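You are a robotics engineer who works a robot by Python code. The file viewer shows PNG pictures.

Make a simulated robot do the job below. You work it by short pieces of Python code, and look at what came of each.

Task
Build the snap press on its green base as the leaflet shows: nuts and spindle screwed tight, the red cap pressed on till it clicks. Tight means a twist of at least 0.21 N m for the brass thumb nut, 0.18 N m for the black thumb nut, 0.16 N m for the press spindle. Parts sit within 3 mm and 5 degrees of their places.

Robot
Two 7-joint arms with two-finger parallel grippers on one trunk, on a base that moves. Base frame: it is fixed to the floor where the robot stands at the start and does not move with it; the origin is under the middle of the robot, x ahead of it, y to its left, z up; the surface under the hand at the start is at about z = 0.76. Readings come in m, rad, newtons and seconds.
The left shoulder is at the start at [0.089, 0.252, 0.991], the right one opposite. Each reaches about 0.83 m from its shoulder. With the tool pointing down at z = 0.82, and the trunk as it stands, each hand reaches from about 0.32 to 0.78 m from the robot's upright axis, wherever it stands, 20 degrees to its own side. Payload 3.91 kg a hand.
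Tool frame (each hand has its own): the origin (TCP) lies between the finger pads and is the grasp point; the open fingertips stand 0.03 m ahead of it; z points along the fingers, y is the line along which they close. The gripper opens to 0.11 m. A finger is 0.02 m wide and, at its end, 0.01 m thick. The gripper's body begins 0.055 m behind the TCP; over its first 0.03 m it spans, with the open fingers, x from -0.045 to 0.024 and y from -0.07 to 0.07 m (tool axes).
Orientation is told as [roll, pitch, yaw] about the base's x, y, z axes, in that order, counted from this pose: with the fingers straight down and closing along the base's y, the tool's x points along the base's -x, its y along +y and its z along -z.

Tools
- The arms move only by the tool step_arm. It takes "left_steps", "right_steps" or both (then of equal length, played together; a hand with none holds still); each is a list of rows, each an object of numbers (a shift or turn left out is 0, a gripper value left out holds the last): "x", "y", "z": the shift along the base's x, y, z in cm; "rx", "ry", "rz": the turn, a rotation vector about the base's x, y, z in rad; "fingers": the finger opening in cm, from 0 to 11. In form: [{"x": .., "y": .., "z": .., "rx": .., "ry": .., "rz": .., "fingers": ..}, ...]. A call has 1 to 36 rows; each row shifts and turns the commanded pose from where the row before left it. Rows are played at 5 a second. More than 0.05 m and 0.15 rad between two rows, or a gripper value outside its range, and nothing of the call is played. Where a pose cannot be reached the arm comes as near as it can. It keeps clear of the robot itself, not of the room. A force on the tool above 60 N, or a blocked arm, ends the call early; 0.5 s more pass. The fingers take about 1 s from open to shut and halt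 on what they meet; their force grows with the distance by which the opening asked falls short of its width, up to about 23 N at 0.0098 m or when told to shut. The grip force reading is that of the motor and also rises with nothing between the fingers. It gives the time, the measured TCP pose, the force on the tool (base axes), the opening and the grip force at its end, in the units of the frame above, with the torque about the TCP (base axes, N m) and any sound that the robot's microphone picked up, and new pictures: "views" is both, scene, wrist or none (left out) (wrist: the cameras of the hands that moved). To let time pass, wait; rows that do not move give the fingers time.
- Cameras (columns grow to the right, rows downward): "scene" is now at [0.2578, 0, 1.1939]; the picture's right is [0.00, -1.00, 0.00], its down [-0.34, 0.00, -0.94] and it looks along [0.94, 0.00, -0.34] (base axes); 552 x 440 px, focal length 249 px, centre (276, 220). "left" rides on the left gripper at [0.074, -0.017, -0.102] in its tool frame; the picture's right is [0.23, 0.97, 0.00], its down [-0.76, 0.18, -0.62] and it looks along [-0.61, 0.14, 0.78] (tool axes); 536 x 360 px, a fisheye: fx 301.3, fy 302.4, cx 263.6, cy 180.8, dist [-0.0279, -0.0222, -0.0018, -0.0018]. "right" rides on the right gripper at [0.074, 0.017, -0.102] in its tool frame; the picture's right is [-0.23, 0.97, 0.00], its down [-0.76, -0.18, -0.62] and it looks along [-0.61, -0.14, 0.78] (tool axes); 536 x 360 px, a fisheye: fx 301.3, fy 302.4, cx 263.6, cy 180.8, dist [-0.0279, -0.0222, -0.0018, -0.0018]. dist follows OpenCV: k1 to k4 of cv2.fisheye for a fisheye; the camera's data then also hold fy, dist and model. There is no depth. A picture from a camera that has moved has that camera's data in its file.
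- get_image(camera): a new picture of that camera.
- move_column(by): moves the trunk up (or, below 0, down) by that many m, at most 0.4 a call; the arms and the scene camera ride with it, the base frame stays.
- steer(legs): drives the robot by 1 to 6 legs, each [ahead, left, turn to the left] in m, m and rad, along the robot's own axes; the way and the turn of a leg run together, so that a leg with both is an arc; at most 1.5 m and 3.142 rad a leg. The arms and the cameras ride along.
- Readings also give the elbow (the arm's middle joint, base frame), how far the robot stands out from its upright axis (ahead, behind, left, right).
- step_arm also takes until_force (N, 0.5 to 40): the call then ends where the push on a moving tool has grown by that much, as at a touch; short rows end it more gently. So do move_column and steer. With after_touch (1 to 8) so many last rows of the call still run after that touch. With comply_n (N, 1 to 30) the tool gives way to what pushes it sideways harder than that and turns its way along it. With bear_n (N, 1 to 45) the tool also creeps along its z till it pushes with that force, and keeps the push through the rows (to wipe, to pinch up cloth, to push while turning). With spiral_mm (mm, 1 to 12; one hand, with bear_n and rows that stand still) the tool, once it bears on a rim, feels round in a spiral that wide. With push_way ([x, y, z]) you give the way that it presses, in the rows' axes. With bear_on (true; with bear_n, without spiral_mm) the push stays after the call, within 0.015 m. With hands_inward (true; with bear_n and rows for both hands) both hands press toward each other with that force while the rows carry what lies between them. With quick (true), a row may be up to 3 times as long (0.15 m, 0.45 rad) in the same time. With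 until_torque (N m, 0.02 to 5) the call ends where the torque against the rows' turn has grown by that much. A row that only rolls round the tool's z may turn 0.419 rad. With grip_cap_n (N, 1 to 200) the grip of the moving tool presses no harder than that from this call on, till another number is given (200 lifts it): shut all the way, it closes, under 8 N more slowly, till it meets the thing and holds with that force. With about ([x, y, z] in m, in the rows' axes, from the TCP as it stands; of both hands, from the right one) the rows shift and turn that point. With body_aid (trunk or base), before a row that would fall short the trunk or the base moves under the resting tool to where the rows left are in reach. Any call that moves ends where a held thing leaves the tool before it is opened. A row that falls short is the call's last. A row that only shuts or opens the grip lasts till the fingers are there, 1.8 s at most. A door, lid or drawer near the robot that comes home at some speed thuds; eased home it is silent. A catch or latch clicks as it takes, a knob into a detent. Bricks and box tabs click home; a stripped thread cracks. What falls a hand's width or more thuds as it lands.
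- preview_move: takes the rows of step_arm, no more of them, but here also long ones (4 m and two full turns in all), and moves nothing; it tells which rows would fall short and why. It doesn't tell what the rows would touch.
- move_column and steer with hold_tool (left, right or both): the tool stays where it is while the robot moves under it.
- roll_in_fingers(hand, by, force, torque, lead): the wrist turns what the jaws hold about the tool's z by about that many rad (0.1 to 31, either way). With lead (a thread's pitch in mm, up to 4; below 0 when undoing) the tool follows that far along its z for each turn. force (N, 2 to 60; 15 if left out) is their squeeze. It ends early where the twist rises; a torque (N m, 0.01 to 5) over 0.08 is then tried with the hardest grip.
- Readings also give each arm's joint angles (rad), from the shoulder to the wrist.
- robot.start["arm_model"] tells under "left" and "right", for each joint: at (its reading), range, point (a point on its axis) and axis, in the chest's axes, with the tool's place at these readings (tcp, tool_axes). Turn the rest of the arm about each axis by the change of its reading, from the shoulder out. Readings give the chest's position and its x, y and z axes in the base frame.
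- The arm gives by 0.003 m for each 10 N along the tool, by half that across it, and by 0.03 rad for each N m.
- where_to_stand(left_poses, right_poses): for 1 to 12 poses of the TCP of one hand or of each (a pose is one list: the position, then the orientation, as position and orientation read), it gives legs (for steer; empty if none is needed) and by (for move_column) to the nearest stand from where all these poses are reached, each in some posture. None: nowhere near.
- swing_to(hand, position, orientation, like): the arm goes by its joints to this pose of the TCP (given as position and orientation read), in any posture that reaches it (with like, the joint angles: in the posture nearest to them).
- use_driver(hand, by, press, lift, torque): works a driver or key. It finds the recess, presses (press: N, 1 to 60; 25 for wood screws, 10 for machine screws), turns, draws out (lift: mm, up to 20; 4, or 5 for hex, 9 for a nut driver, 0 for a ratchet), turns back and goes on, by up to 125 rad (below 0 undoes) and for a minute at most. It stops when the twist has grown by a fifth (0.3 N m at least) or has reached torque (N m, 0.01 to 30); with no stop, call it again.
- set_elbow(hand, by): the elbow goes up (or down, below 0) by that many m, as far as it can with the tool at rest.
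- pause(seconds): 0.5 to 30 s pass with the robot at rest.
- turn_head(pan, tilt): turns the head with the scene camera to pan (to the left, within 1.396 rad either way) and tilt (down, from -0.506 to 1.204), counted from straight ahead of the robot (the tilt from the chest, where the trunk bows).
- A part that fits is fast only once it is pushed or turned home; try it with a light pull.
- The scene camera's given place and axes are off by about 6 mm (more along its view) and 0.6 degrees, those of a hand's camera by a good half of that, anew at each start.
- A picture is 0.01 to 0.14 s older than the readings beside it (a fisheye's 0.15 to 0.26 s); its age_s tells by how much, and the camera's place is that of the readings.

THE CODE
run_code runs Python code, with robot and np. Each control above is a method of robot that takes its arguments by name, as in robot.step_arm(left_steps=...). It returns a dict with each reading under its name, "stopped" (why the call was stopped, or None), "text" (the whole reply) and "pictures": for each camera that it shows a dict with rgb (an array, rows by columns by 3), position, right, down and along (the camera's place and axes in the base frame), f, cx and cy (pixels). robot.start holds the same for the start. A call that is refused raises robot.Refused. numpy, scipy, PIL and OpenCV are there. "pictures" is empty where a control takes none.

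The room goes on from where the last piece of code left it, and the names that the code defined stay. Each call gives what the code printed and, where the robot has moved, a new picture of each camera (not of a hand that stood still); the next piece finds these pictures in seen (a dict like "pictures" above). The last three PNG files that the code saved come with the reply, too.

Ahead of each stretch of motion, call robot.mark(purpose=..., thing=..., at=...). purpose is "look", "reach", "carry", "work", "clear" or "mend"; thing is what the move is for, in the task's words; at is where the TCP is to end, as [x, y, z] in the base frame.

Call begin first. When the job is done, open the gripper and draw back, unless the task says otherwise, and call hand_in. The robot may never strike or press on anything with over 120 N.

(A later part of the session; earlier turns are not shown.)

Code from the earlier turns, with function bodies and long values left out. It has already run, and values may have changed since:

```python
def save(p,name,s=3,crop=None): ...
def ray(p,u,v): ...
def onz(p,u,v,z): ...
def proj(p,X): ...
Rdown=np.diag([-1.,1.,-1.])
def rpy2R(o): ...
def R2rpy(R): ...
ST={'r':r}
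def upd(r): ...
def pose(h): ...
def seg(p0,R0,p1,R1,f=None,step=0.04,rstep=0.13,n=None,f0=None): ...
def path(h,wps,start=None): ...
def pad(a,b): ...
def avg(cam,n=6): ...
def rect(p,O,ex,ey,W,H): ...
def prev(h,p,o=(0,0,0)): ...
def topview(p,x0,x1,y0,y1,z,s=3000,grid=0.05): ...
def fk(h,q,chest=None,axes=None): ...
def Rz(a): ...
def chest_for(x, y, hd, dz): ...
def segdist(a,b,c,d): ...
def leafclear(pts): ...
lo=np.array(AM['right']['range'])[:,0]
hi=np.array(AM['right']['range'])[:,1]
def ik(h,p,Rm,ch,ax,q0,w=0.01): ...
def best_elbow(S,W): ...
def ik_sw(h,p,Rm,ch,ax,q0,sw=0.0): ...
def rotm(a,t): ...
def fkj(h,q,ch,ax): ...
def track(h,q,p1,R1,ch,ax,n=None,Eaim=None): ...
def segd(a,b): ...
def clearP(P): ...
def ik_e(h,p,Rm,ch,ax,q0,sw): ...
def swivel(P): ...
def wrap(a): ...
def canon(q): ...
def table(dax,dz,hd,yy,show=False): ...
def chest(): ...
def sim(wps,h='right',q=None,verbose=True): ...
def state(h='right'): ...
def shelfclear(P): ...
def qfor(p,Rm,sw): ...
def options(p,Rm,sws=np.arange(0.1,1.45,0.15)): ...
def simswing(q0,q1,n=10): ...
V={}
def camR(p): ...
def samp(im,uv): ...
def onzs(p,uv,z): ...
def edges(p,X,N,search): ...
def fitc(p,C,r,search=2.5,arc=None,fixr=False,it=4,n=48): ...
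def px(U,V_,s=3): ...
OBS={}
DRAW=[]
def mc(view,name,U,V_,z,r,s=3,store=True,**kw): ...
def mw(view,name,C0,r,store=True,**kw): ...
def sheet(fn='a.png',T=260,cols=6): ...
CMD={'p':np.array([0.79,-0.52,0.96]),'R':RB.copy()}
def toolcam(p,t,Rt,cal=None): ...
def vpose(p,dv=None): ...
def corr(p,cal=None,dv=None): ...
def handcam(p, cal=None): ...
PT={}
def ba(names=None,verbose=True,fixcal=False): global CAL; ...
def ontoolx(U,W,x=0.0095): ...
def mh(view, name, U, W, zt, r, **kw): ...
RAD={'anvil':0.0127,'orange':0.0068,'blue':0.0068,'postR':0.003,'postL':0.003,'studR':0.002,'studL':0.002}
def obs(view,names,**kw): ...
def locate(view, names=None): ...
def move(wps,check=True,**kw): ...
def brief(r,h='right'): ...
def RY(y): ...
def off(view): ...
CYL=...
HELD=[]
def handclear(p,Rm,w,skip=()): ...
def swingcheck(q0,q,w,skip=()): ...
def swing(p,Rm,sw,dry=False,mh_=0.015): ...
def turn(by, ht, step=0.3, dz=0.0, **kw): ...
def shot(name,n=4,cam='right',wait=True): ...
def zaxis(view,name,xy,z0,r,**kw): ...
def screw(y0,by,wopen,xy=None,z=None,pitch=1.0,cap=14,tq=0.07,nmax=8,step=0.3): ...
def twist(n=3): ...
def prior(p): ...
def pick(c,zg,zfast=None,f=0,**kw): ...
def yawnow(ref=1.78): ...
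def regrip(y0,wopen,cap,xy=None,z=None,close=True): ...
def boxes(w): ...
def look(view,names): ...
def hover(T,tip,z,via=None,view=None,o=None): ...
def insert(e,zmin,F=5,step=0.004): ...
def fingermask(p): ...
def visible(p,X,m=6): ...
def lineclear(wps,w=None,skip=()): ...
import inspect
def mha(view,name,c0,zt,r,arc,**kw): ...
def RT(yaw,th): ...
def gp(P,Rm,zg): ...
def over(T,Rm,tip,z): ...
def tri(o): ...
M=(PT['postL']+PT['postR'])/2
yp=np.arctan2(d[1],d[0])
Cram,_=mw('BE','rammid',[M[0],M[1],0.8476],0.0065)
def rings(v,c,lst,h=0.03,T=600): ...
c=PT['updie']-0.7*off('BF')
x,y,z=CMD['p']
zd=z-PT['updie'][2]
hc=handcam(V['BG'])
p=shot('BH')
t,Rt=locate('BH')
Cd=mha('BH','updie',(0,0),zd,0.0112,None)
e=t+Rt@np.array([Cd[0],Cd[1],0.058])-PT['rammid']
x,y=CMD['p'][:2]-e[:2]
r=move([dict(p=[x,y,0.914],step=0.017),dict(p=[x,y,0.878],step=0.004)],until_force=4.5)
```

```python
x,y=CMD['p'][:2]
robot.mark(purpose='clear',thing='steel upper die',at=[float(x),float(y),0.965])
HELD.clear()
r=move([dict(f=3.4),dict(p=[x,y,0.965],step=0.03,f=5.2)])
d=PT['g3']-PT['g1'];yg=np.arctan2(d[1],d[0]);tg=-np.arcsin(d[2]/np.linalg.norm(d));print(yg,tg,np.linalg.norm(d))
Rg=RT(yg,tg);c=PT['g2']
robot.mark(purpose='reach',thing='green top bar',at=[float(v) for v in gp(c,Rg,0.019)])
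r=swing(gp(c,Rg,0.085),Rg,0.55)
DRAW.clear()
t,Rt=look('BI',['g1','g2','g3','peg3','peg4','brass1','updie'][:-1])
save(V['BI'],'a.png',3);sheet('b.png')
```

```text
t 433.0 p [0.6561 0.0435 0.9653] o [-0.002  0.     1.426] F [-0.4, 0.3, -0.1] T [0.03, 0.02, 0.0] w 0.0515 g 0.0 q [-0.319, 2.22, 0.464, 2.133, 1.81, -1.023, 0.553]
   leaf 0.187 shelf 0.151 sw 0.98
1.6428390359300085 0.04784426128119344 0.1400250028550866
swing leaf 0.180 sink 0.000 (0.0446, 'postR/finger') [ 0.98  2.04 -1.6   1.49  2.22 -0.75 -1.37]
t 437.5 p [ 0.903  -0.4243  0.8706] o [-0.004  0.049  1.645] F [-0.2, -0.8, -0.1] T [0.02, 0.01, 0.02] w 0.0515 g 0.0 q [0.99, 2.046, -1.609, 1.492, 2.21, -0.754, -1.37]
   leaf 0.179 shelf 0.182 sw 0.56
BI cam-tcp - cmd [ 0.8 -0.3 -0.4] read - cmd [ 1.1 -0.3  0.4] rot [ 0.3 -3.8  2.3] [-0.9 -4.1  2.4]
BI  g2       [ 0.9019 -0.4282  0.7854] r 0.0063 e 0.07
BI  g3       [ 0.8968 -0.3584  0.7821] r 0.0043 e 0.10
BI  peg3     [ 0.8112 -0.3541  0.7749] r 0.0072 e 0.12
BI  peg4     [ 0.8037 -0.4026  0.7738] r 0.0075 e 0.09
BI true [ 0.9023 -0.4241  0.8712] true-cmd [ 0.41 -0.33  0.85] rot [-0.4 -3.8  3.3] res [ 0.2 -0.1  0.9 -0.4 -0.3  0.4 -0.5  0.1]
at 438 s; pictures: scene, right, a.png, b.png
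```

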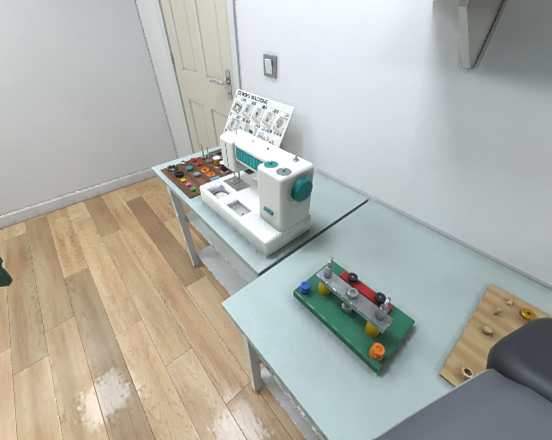

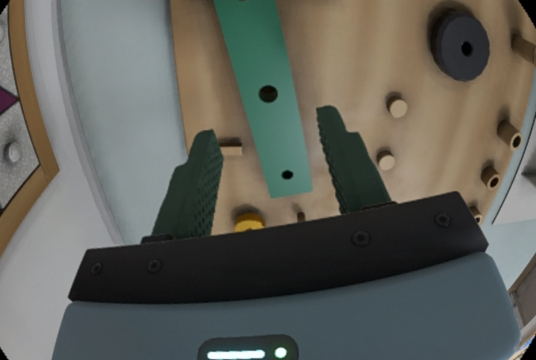

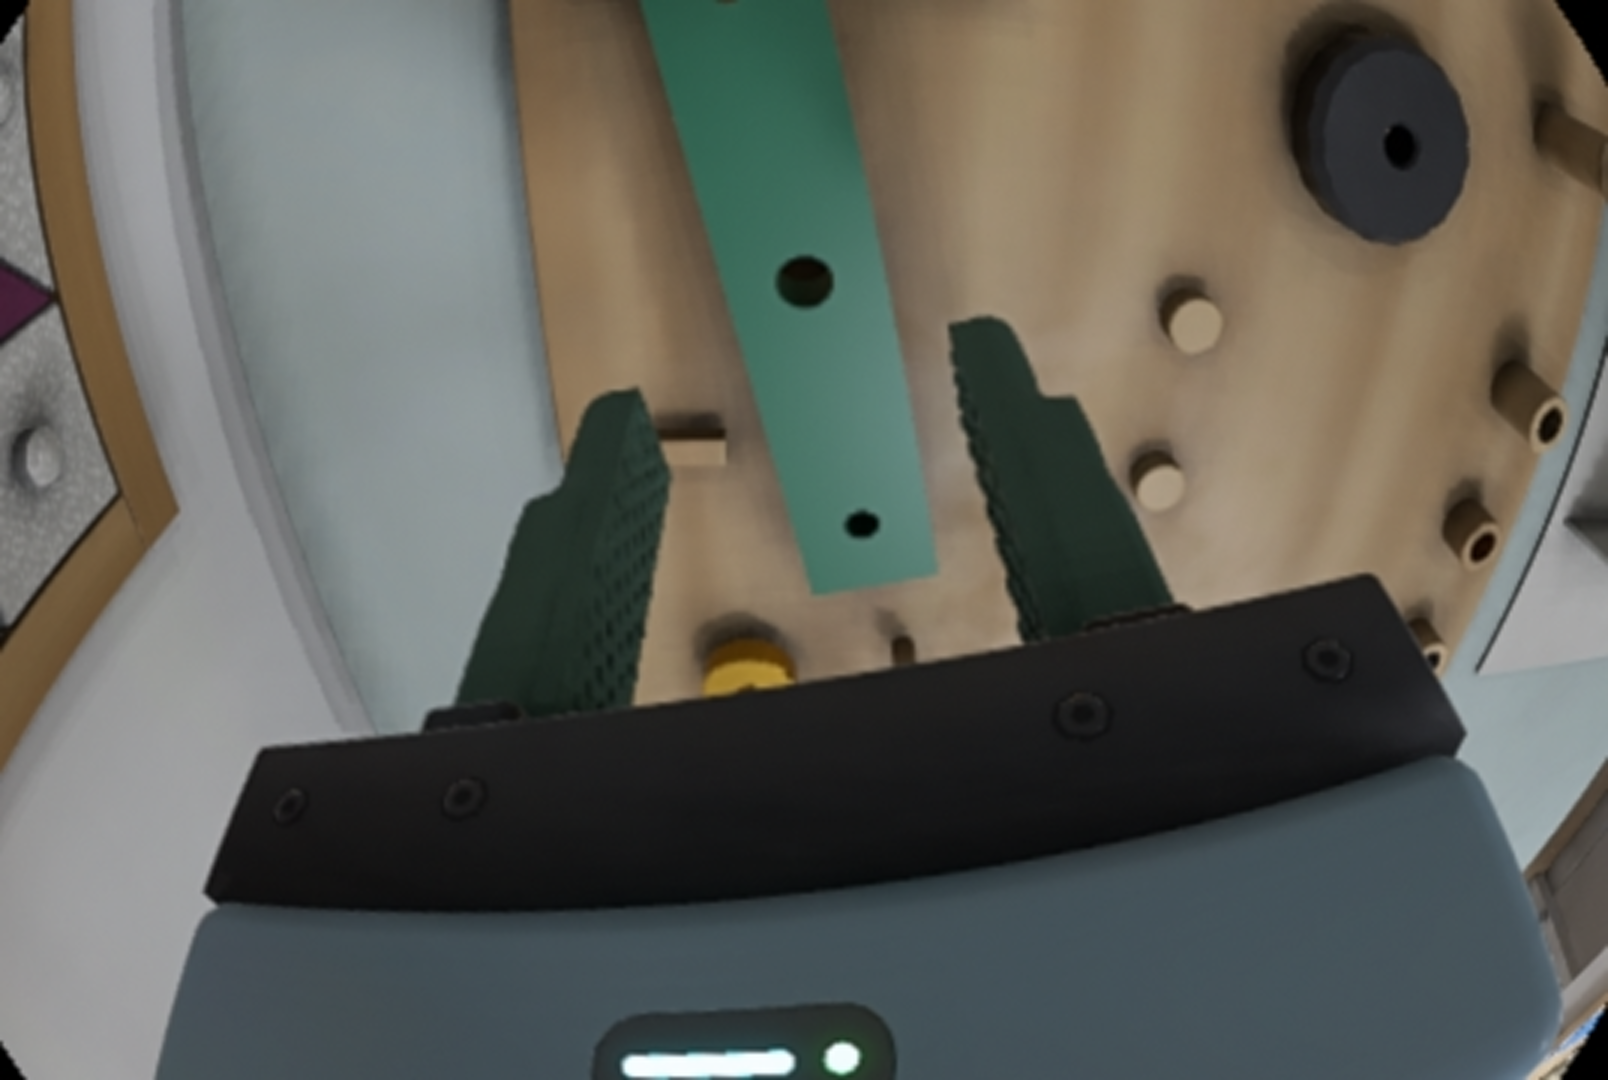

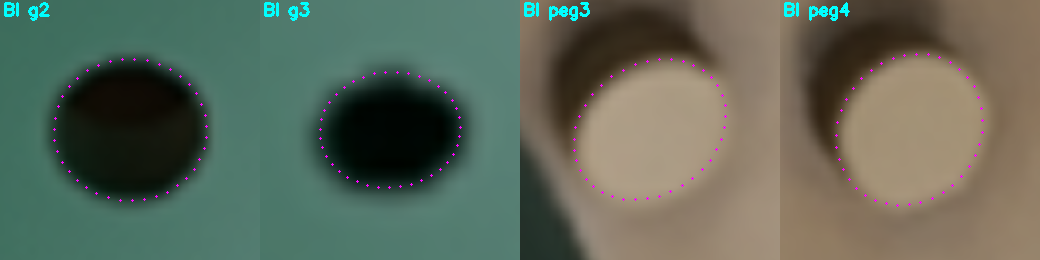

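```python
print('slat',onz(corr(V['BI']),*px(700,450),0.772))
G=gp(PT['g2'],Rg,0.019)-0.7*off('BI')
r=pick(G,G[2],zfast=G[2]+0.02)
x,y,z=CMD['p']
robot.mark(purpose='carry',thing='green top bar',at=[float(M[0]),float(M[1]),0.918])
assert 0.033<r['right_width']<0.038
r=move([dict(p=[x,y,z+0.012],step=0.006),dict(p=[x-0.02,y+0.02,0.95],R=RY(yg),step=0.03)])
HELD.append(('yoke',(-0.093,-0.018,0.018),(0.093,0.018,0.037)))
p=shot('BJ');DRAW.clear();zg=0.019
Cm=mha('BJ','g2',(0,0),zg,0.0063,None)
Ce=mha('BJ','g1',(0.07,0),zg,0.0045,[(-2.0,2.0)],fixr=True)
save(p,'a.png',3);sheet('b.png');print(ST['r']['right_force'],ST['r']['right_wrist_torque'])
swing([M[0],M[1],0.99],RY(yp),1.05,dry=True)
```

```text
slat [ 0.9369 -0.3809  0.772 ]
t 438.8 p [ 0.9024 -0.427   0.8247] o [-0.004  0.049  1.645] F [-0.7, 0.0, -0.8] T [-0.03, 0.01, -0.01] w 0.0515 g 0.1 q [1.019, 1.943, -1.709, 1.424, 2.232, -0.674, -1.391]
   leaf 0.168 shelf 0.194 sw 0.50
t 440.1 p [ 0.9019 -0.4274  0.804 ] o [-0.002  0.049  1.645] F [0.0, -0.6, 0.0] T [0.03, 0.02, 0.0] w 0.0515 g 0.2 q [1.03, 1.897, -1.751, 1.395, 2.25, -0.641, -1.403]
   leaf 0.163 shelf 0.199 sw 0.47
t 440.9 p [ 0.902  -0.4274  0.8041] o [-0.004  0.049  1.645] F [-0.2, 0.1, -0.4] T [-0.02, -0.02, -0.01] w 0.0359 g 23.3 q [1.03, 1.897, -1.751, 1.395, 2.25, -0.639, -1.403]
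   leaf 0.163 shelf 0.199 sw 0.47
t 443.0 p [ 0.8813 -0.4052  0.9495] o [-0.001 -0.001  1.644] F [0.3, 0.7, -3.8] T [0.0, -0.01, 0.02] w 0.0359 g 23.3 q [1.011, 2.244, -1.485, 1.653, 2.217, -0.883, -1.34]
   leaf 0.194 shelf 0.160 sw 0.67
BJ cam-tcp - cmd [-1.2 -1.9 -0.7] read - cmd [-0.4  1.2 -0.7] rot [-2.  -2.6  1.6] [ 1.1 -0.9  1.2]
BJ g2 tool [-0.0005 -0.0002  0.019 ] r 0.0065 e 0.06
BJ g1 tool [0.071  0.0016 0.019 ] r 0.0045 e 0.07
[0.5, -0.4, -2.7] [0.0, -0.02, -0.01]
swing leaf 0.186 sink 0.000 (0.0324, 'postL/yoke') [-0.29  2.18  0.53  2.13  1.84 -1.12  0.53]
at 443 s; pictures: scene, right, a.png, b.png
```

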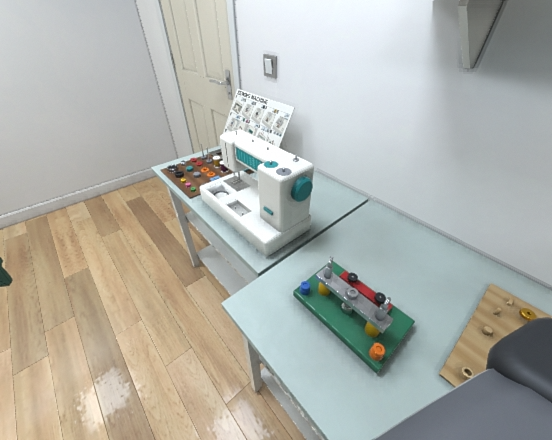

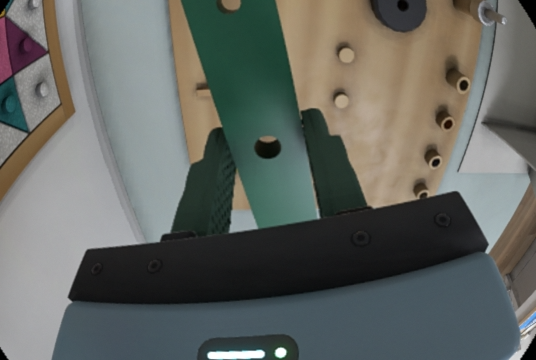

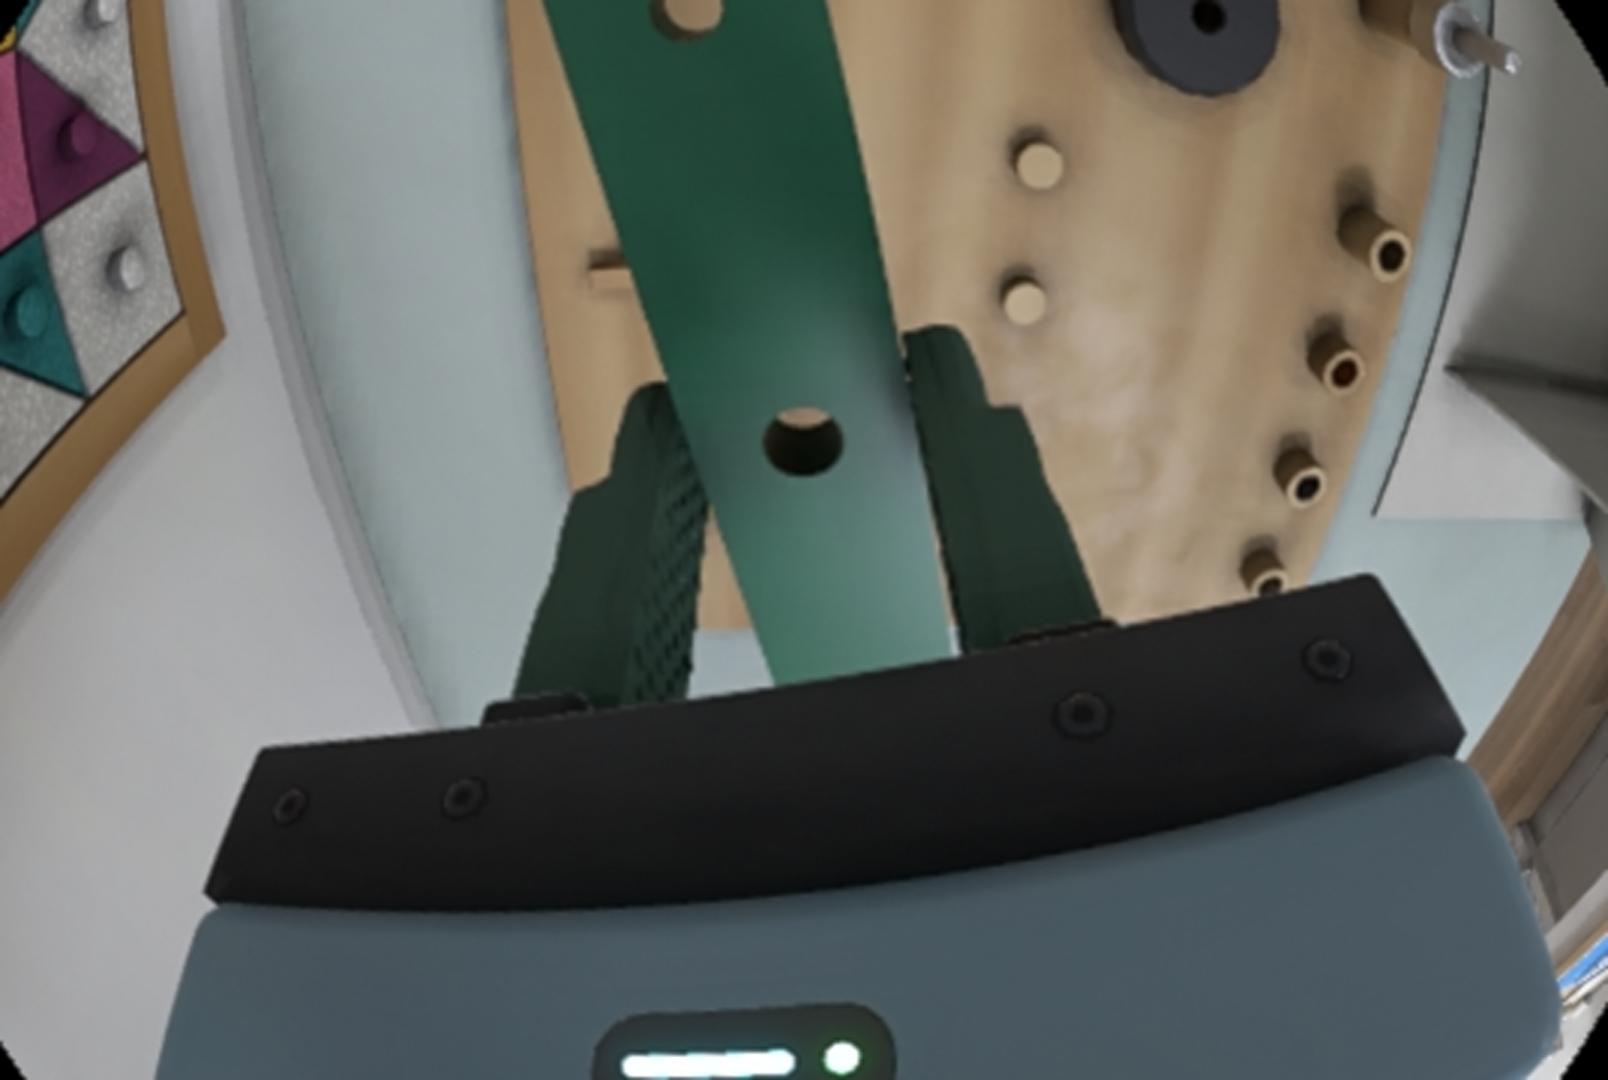

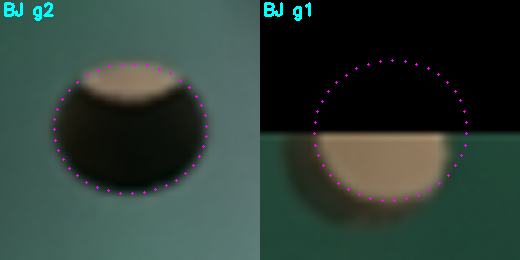

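```python
r=swing([M[0],M[1],0.988],RY(yp),1.05)
p=shot('BK');DRAW.clear()
for n in ('studL','studR'): mw('BK',n,PT[n],RAD[n],search=1.3)
t,Rt=locate('BK')
Cm=mha('BK','g2',(0,0),zg,0.0063,None)
Ce=mha('BJ','g1b',(0.0695,0),0.035,0.0046,[(-1.7,1.7)])
e=t+Rt@Cm-M;print(e, 'R',t+Rt@np.array([Cm[0]+0.07,Cm[1],0.035])-PT['postR'],'L',t+Rt@np.array([Cm[0]-0.07,Cm[1],0.035])-PT['postL'])
sheet('b.png');save(p,'a.png',3)
```

```text
swing leaf 0.186 sink 0.000 (0.0306, 'postL/yoke') [-0.29  2.18  0.53  2.13  1.84 -1.12  0.54]
t 447.8 p [0.6558 0.043  0.9886] o [-0.005  0.     1.432] F [-0.4, 0.1, -2.1] T [0.0, 0.04, 0.02] w 0.0359 g 23.0 q [-0.281, 2.189, 0.513, 2.133, 1.845, -1.11, 0.531]
   leaf 0.187 shelf 0.149 sw 1.04
BK cam-tcp - cmd [-0.3 -0.5 -0.2] read - cmd [ 0.1 -0.5  0.3] rot [-3.7 -2.4  2.4] [-1.1 -0.9  3.8]
BK  studL    [0.7344 0.0728 0.8099] r 0.0018 e 0.08
BK  studR    [ 0.7233 -0.0063  0.8099] r 0.0020 e 0.08
BK true [0.6558 0.0432 0.988 ] true-cmd [ 0.03 -0.25  0.03] rot [-2.5 -1.7  3.3] res [-0.2  0.1  0.1 -0.1]
BK g2 tool [-0.0004 -0.0002  0.019 ] r 0.0065 e 0.10
BJ g1b tool [ 0.0694 -0.0007  0.035 ] r 0.0041 e 0.08
[0.0004 0.0001 0.0513] R [ 0.0006 -0.0001  0.0354] L [0.0002 0.0002 0.0351]
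at 448 s; pictures: scene, right, b.png, a.png
```

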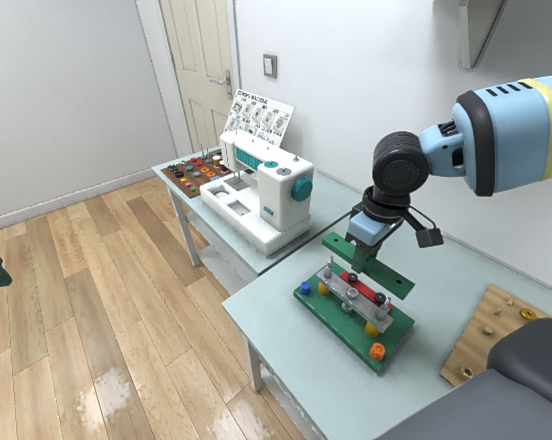

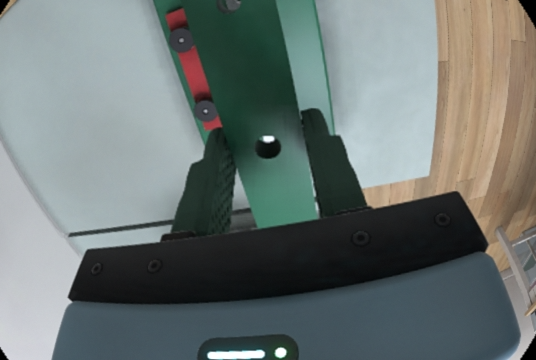

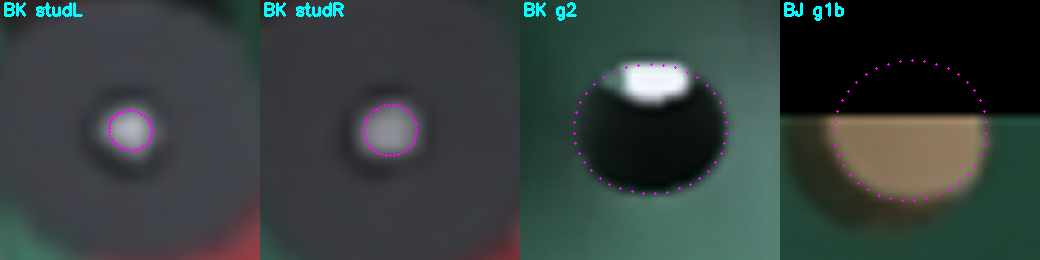

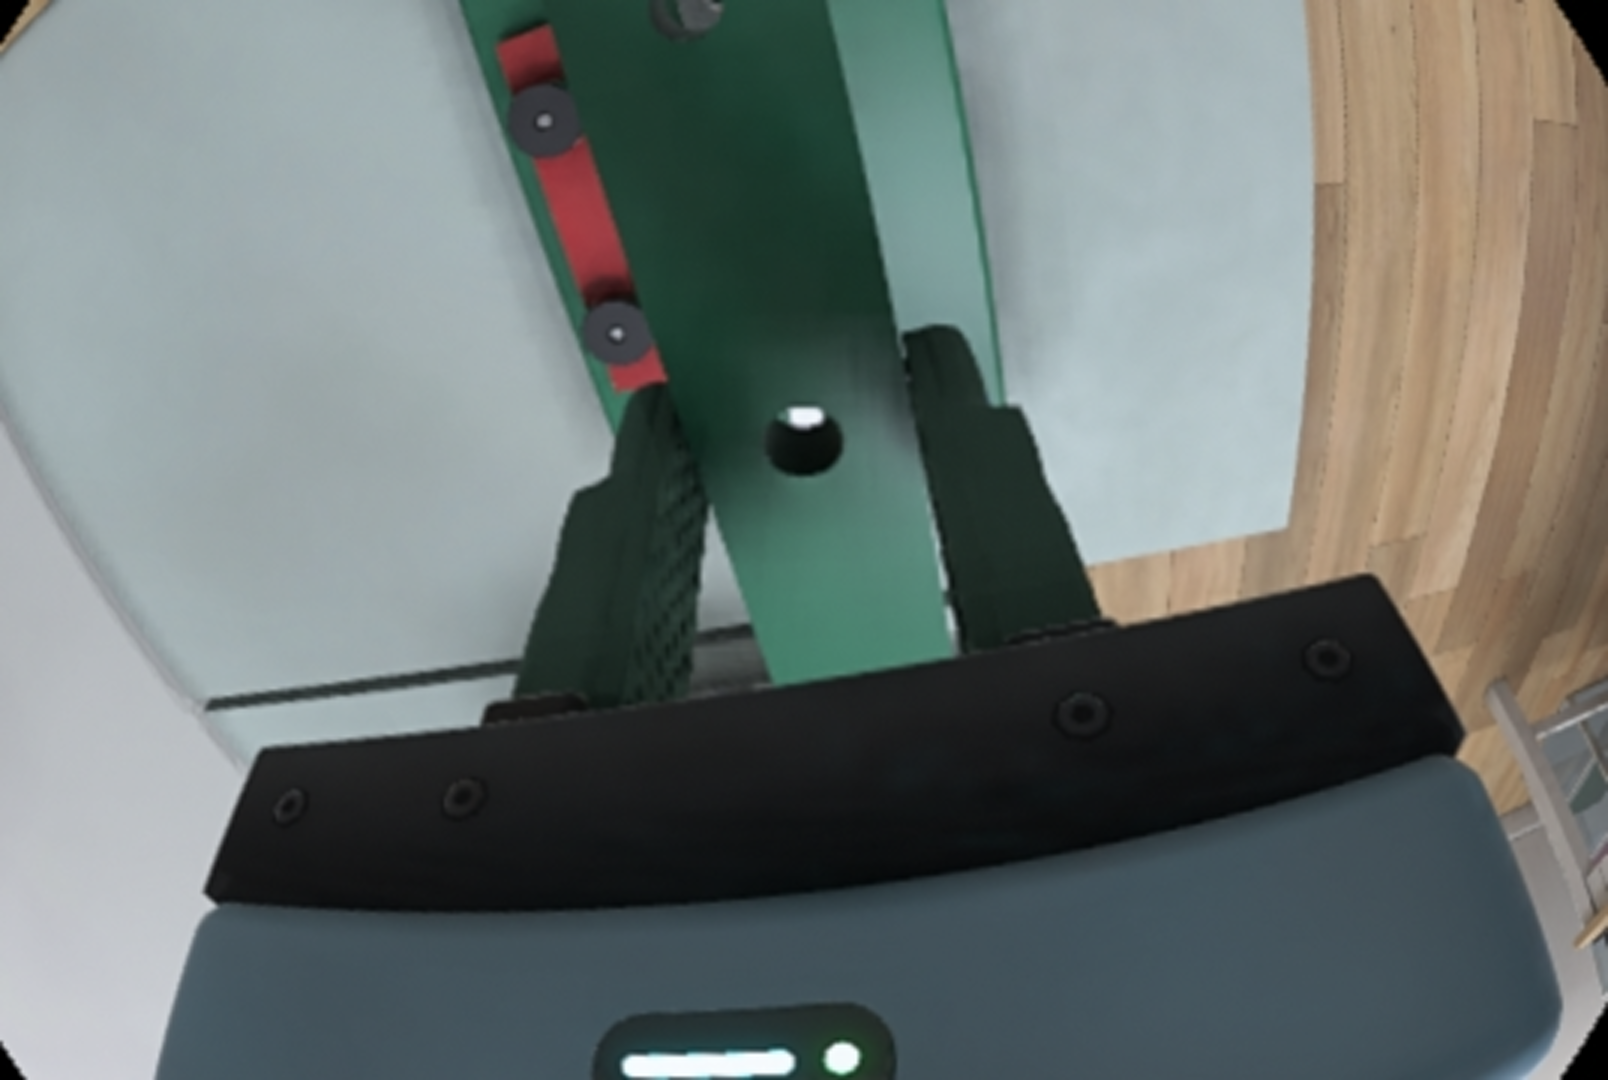

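```python
x,y=CMD['p'][:2]-np.array([0.0005,0.0])
r=move([dict(p=[x,y,0.959],step=0.015,R=RY(yp-0.003)),dict(p=[x,y,0.944],step=0.003),dict(p=[x,y,0.913],step=0.004)],until_force=6)
```

```text
t 453.0 p [0.6563 0.0435 0.9175] o [-0.002  0.     1.426] F [-1.0, 0.3, -1.6] T [0.04, -0.02, 0.02] w 0.0359 g 23.0 q [-0.459, 2.232, 0.471, 2.114, 1.702, -0.942, 0.611] stopped in row 16 (right hand): the force on the tool changed by as much as was asked; the commanded pose now lies on the row's line, as far along as the tool got
   leaf 0.182 shelf 0.158 sw 0.95
at 453 s; pictures: scene, right
```

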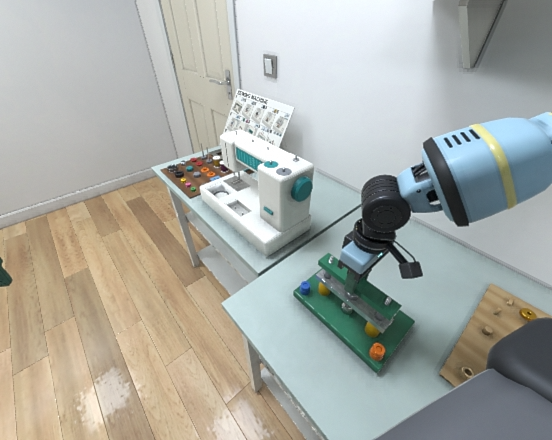

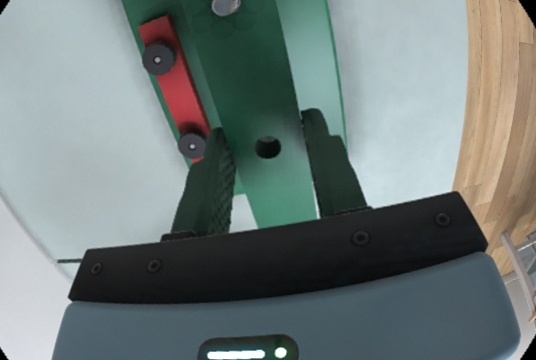

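```python
x,y=CMD['p'][:2];ztop=CMD['p'][2]-zg
robot.mark(purpose='clear',thing='green top bar',at=[float(x),float(y),0.975])
HELD.clear()
r=move([dict(f=4.8),dict(p=[x,y,0.975],step=0.03,f=3.8)])
p=shot('BL');DRAW.clear()
for n in ('studL','studR','postL'): mw('BL',n,PT[n],RAD[n],search=1.3)
t,Rt=locate('BL')
Cy,_=mw('BL','yokemid',[M[0],M[1],0.8987],0.0064);PT['yokemid']=Cy;RAD['yokemid']=0.0064
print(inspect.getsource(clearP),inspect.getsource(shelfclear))
for n in ('washer1','washer2'):
    X,_=tri(OBS[n]);PT[n]=X;RAD[n]=0.0118
    for yw in (0.3,0.9,1.43):
        print(n,yw);options([X[0],X[1],0.797],RY(yw),[0.1,0.2,0.3,0.4]);options([X[0],X[1],0.86],RY(yw),[0.2,0.3,0.4])
save(V['K'],'a.png',3);save(V['L'],'b.png',3)
```

```text
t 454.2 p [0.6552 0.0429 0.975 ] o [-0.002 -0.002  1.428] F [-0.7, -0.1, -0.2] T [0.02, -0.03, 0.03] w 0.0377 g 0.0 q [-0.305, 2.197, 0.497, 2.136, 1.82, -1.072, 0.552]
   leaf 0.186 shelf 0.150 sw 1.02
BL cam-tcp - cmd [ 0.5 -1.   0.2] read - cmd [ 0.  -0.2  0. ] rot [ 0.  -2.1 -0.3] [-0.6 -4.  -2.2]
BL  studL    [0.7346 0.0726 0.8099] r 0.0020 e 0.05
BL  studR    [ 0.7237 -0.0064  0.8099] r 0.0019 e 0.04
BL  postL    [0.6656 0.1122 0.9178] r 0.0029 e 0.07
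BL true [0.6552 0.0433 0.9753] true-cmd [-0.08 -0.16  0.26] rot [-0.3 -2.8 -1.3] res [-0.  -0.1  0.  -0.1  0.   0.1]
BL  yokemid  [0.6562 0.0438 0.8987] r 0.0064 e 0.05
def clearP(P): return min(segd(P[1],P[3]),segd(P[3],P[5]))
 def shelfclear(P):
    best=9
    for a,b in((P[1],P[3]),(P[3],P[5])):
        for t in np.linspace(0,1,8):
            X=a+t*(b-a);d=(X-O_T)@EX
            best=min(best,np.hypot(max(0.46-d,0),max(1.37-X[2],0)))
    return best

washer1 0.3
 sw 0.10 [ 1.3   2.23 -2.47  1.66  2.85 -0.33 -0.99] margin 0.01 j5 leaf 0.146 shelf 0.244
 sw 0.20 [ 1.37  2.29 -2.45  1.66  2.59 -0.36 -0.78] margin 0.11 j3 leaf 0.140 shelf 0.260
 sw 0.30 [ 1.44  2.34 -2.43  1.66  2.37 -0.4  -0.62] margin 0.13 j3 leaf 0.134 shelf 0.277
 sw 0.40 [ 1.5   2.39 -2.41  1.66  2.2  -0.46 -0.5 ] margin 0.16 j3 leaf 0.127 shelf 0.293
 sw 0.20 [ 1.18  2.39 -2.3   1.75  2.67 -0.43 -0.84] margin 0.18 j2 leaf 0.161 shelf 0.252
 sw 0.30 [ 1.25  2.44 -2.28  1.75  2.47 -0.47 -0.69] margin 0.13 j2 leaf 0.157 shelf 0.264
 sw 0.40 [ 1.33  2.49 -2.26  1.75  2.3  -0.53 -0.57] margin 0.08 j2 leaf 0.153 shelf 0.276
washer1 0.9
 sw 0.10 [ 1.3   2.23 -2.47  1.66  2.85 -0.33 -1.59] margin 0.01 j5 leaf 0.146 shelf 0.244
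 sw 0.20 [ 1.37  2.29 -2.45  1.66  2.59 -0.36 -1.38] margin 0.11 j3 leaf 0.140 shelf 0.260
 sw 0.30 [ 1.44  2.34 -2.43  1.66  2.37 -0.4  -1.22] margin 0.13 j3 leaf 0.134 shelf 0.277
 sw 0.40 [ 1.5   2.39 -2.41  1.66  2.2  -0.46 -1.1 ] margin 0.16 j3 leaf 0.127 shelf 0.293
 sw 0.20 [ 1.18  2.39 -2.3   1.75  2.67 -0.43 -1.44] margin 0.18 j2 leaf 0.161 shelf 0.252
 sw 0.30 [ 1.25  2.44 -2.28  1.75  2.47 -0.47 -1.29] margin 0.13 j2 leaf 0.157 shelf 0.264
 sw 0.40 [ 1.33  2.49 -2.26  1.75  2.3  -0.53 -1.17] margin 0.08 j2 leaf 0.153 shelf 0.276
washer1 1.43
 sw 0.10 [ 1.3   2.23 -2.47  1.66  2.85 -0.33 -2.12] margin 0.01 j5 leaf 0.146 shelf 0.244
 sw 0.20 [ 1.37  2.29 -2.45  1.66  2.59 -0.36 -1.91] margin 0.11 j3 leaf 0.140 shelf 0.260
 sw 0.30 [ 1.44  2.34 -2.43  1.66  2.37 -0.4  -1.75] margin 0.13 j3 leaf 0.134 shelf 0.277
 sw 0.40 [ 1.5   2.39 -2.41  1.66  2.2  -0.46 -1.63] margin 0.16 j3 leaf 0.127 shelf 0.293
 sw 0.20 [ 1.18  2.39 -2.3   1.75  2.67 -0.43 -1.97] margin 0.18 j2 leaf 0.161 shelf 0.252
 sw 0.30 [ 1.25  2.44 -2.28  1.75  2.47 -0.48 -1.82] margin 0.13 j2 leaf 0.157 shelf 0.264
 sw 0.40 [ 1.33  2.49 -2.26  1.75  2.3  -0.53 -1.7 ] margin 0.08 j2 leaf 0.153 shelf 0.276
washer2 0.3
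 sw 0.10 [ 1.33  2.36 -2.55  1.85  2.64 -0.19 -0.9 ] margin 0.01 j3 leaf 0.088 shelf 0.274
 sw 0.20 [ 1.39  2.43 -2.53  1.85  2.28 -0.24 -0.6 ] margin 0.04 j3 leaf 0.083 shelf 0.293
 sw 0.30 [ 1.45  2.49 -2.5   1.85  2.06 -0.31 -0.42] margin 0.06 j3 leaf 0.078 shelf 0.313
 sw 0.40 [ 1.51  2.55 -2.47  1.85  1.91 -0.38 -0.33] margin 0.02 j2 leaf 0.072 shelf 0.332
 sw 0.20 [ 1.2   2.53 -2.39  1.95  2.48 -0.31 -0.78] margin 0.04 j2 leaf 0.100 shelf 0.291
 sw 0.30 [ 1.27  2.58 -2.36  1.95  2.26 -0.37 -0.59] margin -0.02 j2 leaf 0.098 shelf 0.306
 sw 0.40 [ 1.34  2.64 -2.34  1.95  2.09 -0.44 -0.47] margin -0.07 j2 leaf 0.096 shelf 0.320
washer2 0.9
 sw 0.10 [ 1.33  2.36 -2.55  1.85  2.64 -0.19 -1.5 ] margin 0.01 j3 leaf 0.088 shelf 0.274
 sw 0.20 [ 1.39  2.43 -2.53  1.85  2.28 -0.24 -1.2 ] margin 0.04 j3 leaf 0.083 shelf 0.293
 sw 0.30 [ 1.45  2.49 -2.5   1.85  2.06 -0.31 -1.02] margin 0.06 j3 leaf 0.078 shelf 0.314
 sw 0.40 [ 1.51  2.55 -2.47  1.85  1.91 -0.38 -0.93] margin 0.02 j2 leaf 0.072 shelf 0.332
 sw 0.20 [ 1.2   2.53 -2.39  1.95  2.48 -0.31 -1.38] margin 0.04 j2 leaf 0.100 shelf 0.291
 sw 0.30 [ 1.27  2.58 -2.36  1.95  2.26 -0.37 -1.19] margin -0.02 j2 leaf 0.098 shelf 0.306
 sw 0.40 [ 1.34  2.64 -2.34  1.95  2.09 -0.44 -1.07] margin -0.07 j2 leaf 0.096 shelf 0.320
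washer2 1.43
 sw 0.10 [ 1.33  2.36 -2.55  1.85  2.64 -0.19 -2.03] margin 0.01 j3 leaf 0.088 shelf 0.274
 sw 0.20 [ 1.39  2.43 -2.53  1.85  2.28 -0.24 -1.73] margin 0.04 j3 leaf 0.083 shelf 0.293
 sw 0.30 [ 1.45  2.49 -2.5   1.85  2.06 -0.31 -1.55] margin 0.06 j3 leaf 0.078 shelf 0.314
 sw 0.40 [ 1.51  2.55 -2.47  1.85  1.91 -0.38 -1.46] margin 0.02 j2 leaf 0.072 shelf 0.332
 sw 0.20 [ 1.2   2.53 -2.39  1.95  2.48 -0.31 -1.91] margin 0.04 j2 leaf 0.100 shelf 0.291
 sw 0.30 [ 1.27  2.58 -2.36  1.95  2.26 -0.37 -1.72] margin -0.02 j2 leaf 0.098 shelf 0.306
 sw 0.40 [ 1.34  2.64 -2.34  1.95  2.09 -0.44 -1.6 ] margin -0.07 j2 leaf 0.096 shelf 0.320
at 455 s; pictures: scene, right, a.png, b.png
```

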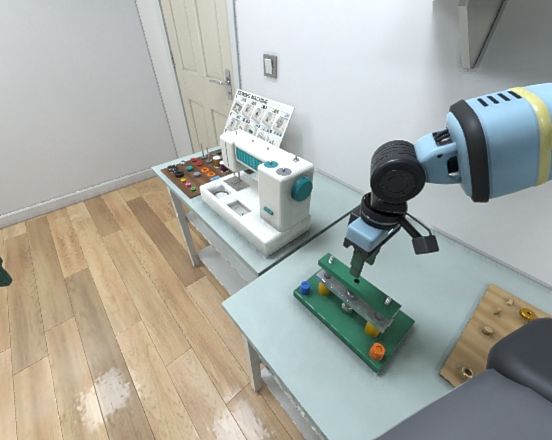

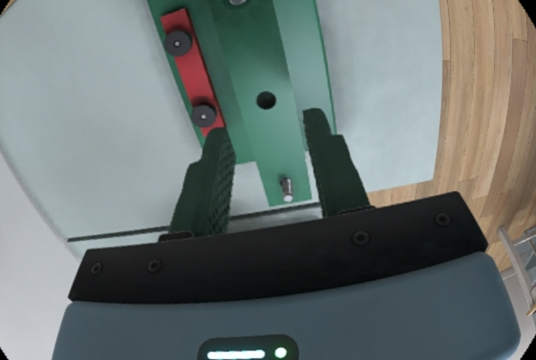

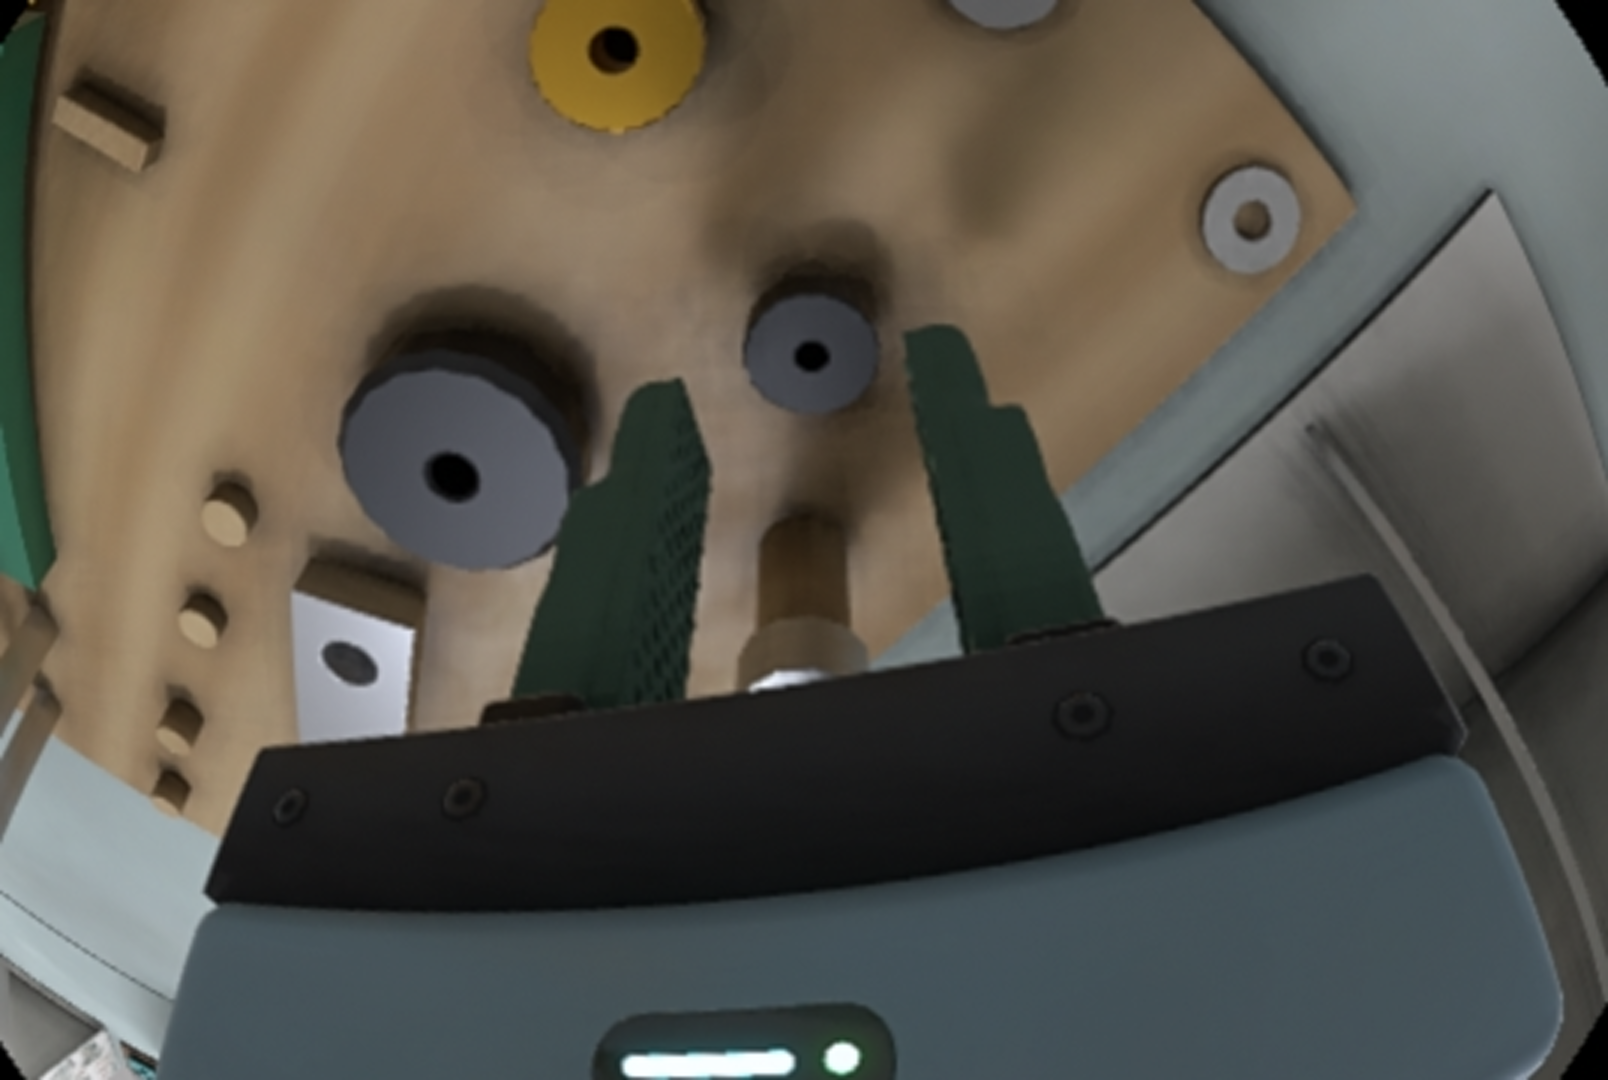

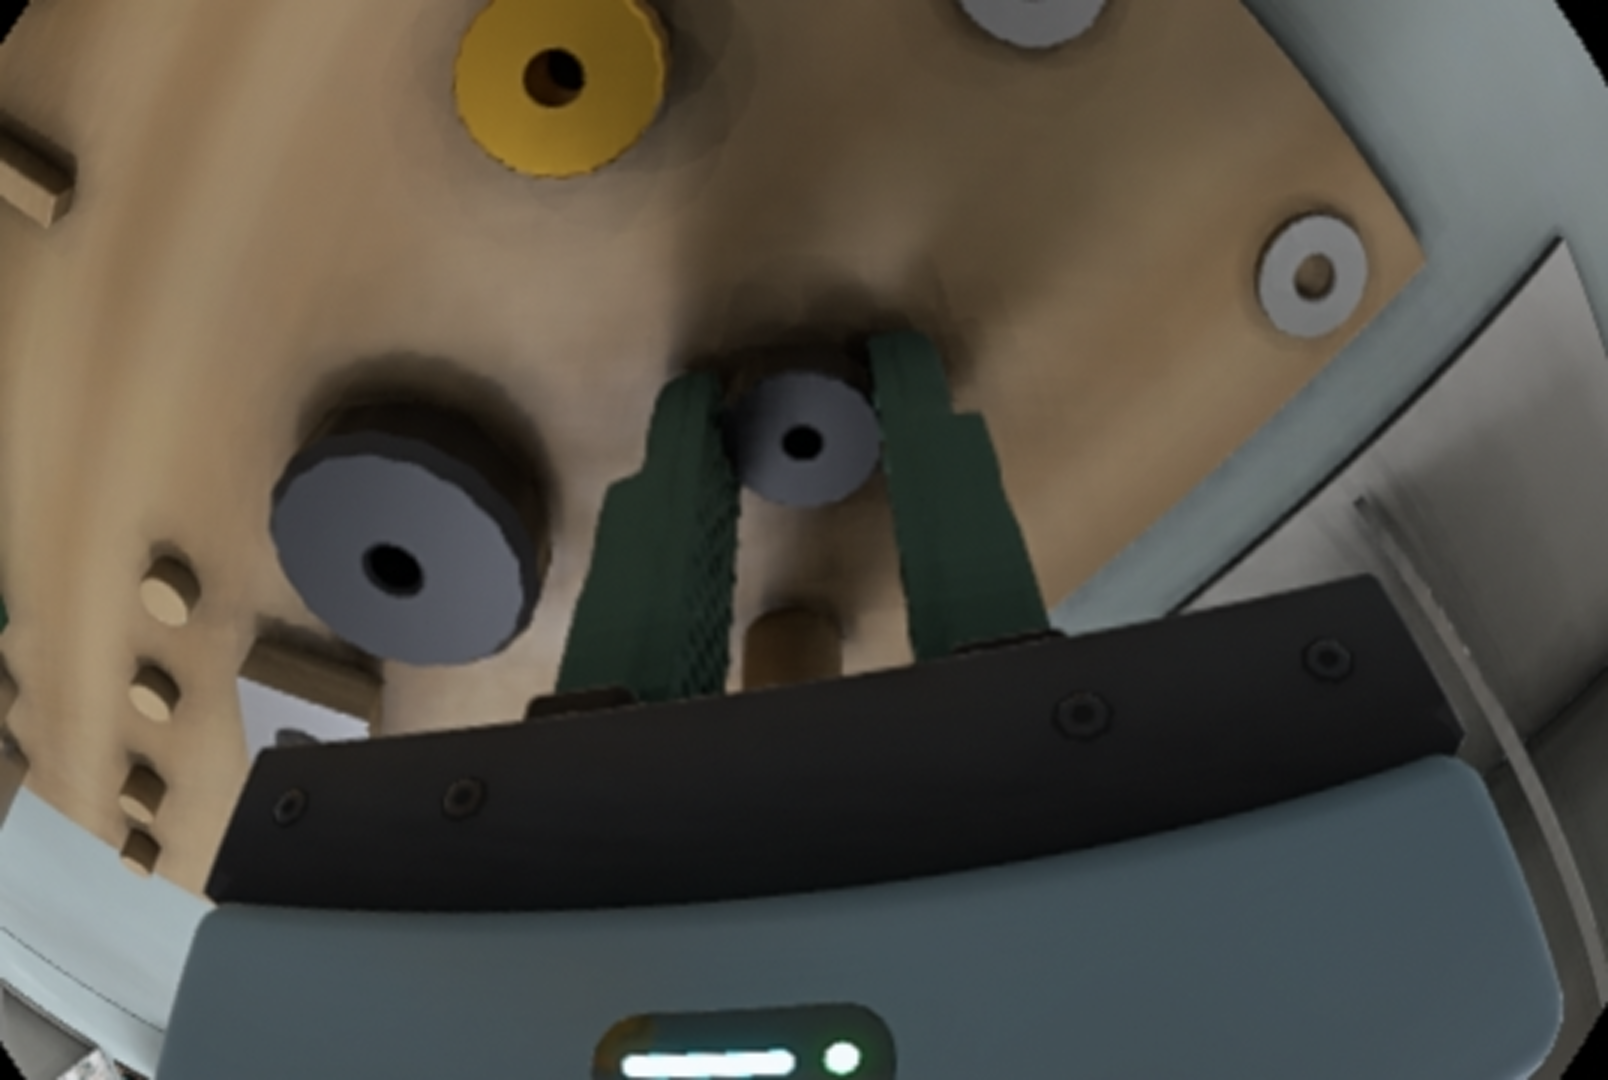

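```python
X=PT['washer2']
def best(p,Rm,sws=np.arange(0.05,0.65,0.05)):
    out=[]
    for sw in sws:
        q,P=qfor(p,Rm,sw);m=np.minimum(q-lo,hi-q);out.append((m.min(),sw,clearP(P),q))
    return max(out,key=lambda o:o[0])
for yw,t_ in [(1.43,0),(1.43,0.1),(1.43,0.2),(1.0,0.1),(1.0,0.2),(0.6,0.1),(0.6,0.2),(-2.3,-0.1),(-2.3,-0.2),(-2.6,-0.2),(-1.9,-0.2)]:
    Rm=RT(yw,t_)
    s=''
    for z in (0.765,0.80,0.83):
        m,sw,cl,q=best(gp([X[0],X[1],z],Rm,0.032),Rm);s+=' | m %.2f sw %.2f leaf %.3f'%(m,sw,cl)
    print(yw,t_,s,q.round(2))
pc=corr(V['K']);print('rib foot',onz(pc,*px(1315,428),0.755),'plate corner',onz(pc,*px(1492,190),0.755),'board corner',onz(pc,*px(1355,208),0.7645))
print(tri({'K':px(1315,428),'L':px(1360,500)}))
```

```text
1.43 0  | m 0.06 sw 0.30 leaf 0.078 | m 0.11 sw 0.15 leaf 0.093 | m 0.08 sw 0.10 leaf 0.102 [ 1.13  2.47 -2.4   1.95  2.78 -0.27 -2.17]
1.43 0.1  | m 0.09 sw 0.30 leaf 0.079 | m 0.14 sw 0.10 leaf 0.095 | m 0.14 sw 0.05 leaf 0.102 [ 1.06  2.43 -2.37  2.01  2.44 -0.17 -1.77]
1.43 0.2  | m 0.11 sw 0.30 leaf 0.081 | m 0.18 sw 0.10 leaf 0.095 | m 0.16 sw 0.05 leaf 0.101 [ 1.03  2.41 -2.32  2.07  1.58 -0.18 -0.88]
1.0 0.1  | m 0.10 sw 0.30 leaf 0.087 | m 0.15 sw 0.10 leaf 0.103 | m 0.15 sw 0.05 leaf 0.110 [ 1.05  2.41 -2.36  1.98  2.5  -0.23 -1.39]
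1.0 0.2  | m 0.13 sw 0.35 leaf 0.093 | m 0.20 sw 0.10 leaf 0.111 | m 0.18 sw 0.05 leaf 0.118 [ 1.02  2.38 -2.3   2.01  2.04 -0.26 -0.89]
0.6 0.1  | m 0.10 sw 0.30 leaf 0.093 | m 0.16 sw 0.15 leaf 0.108 | m 0.16 sw 0.05 leaf 0.117 [ 1.06  2.41 -2.36  1.95  2.6  -0.29 -1.09]
0.6 0.2  | m 0.14 sw 0.35 leaf 0.103 | m 0.20 sw 0.15 leaf 0.122 | m 0.20 sw 0.05 leaf 0.131 [ 1.03  2.37 -2.3   1.95  2.35 -0.35 -0.79]
-2.3 -0.1  | m 0.10 sw 0.30 leaf 0.089 | m 0.15 sw 0.15 leaf 0.104 | m 0.15 sw 0.05 leaf 0.113 [ 1.06  2.41 -2.35  1.97  2.53 -0.25  1.87]
-2.3 -0.2  | m 0.14 sw 0.35 leaf 0.098 | m 0.20 sw 0.10 leaf 0.117 | m 0.19 sw 0.05 leaf 0.124 [ 1.02  2.38 -2.3   1.99  2.17 -0.3   2.28]
-2.6 -0.2  | m 0.14 sw 0.35 leaf 0.104 | m 0.20 sw 0.15 leaf 0.123 | m 0.20 sw 0.05 leaf 0.133 [ 1.03  2.36 -2.3   1.94  2.38 -0.36  2.37]
-1.9 -0.2  | m 0.12 sw 0.30 leaf 0.088 | m 0.19 sw 0.10 leaf 0.102 | m 0.17 sw 0.05 leaf 0.109 [ 1.02  2.4  -2.31  2.05  1.8  -0.21  2.24]
rib foot [ 0.5617 -0.5554  0.755 ] plate corner [ 0.563  -0.6413  0.755 ] board corner [ 0.6036 -0.6045  0.7645]
(array([ 0.563 , -0.5552,  0.7563]), {'K': array([-0.4,  0.3]), 'L': array([ 0.4, -0.3])})
at 455 s; pictures: none, as the robot has not moved
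```

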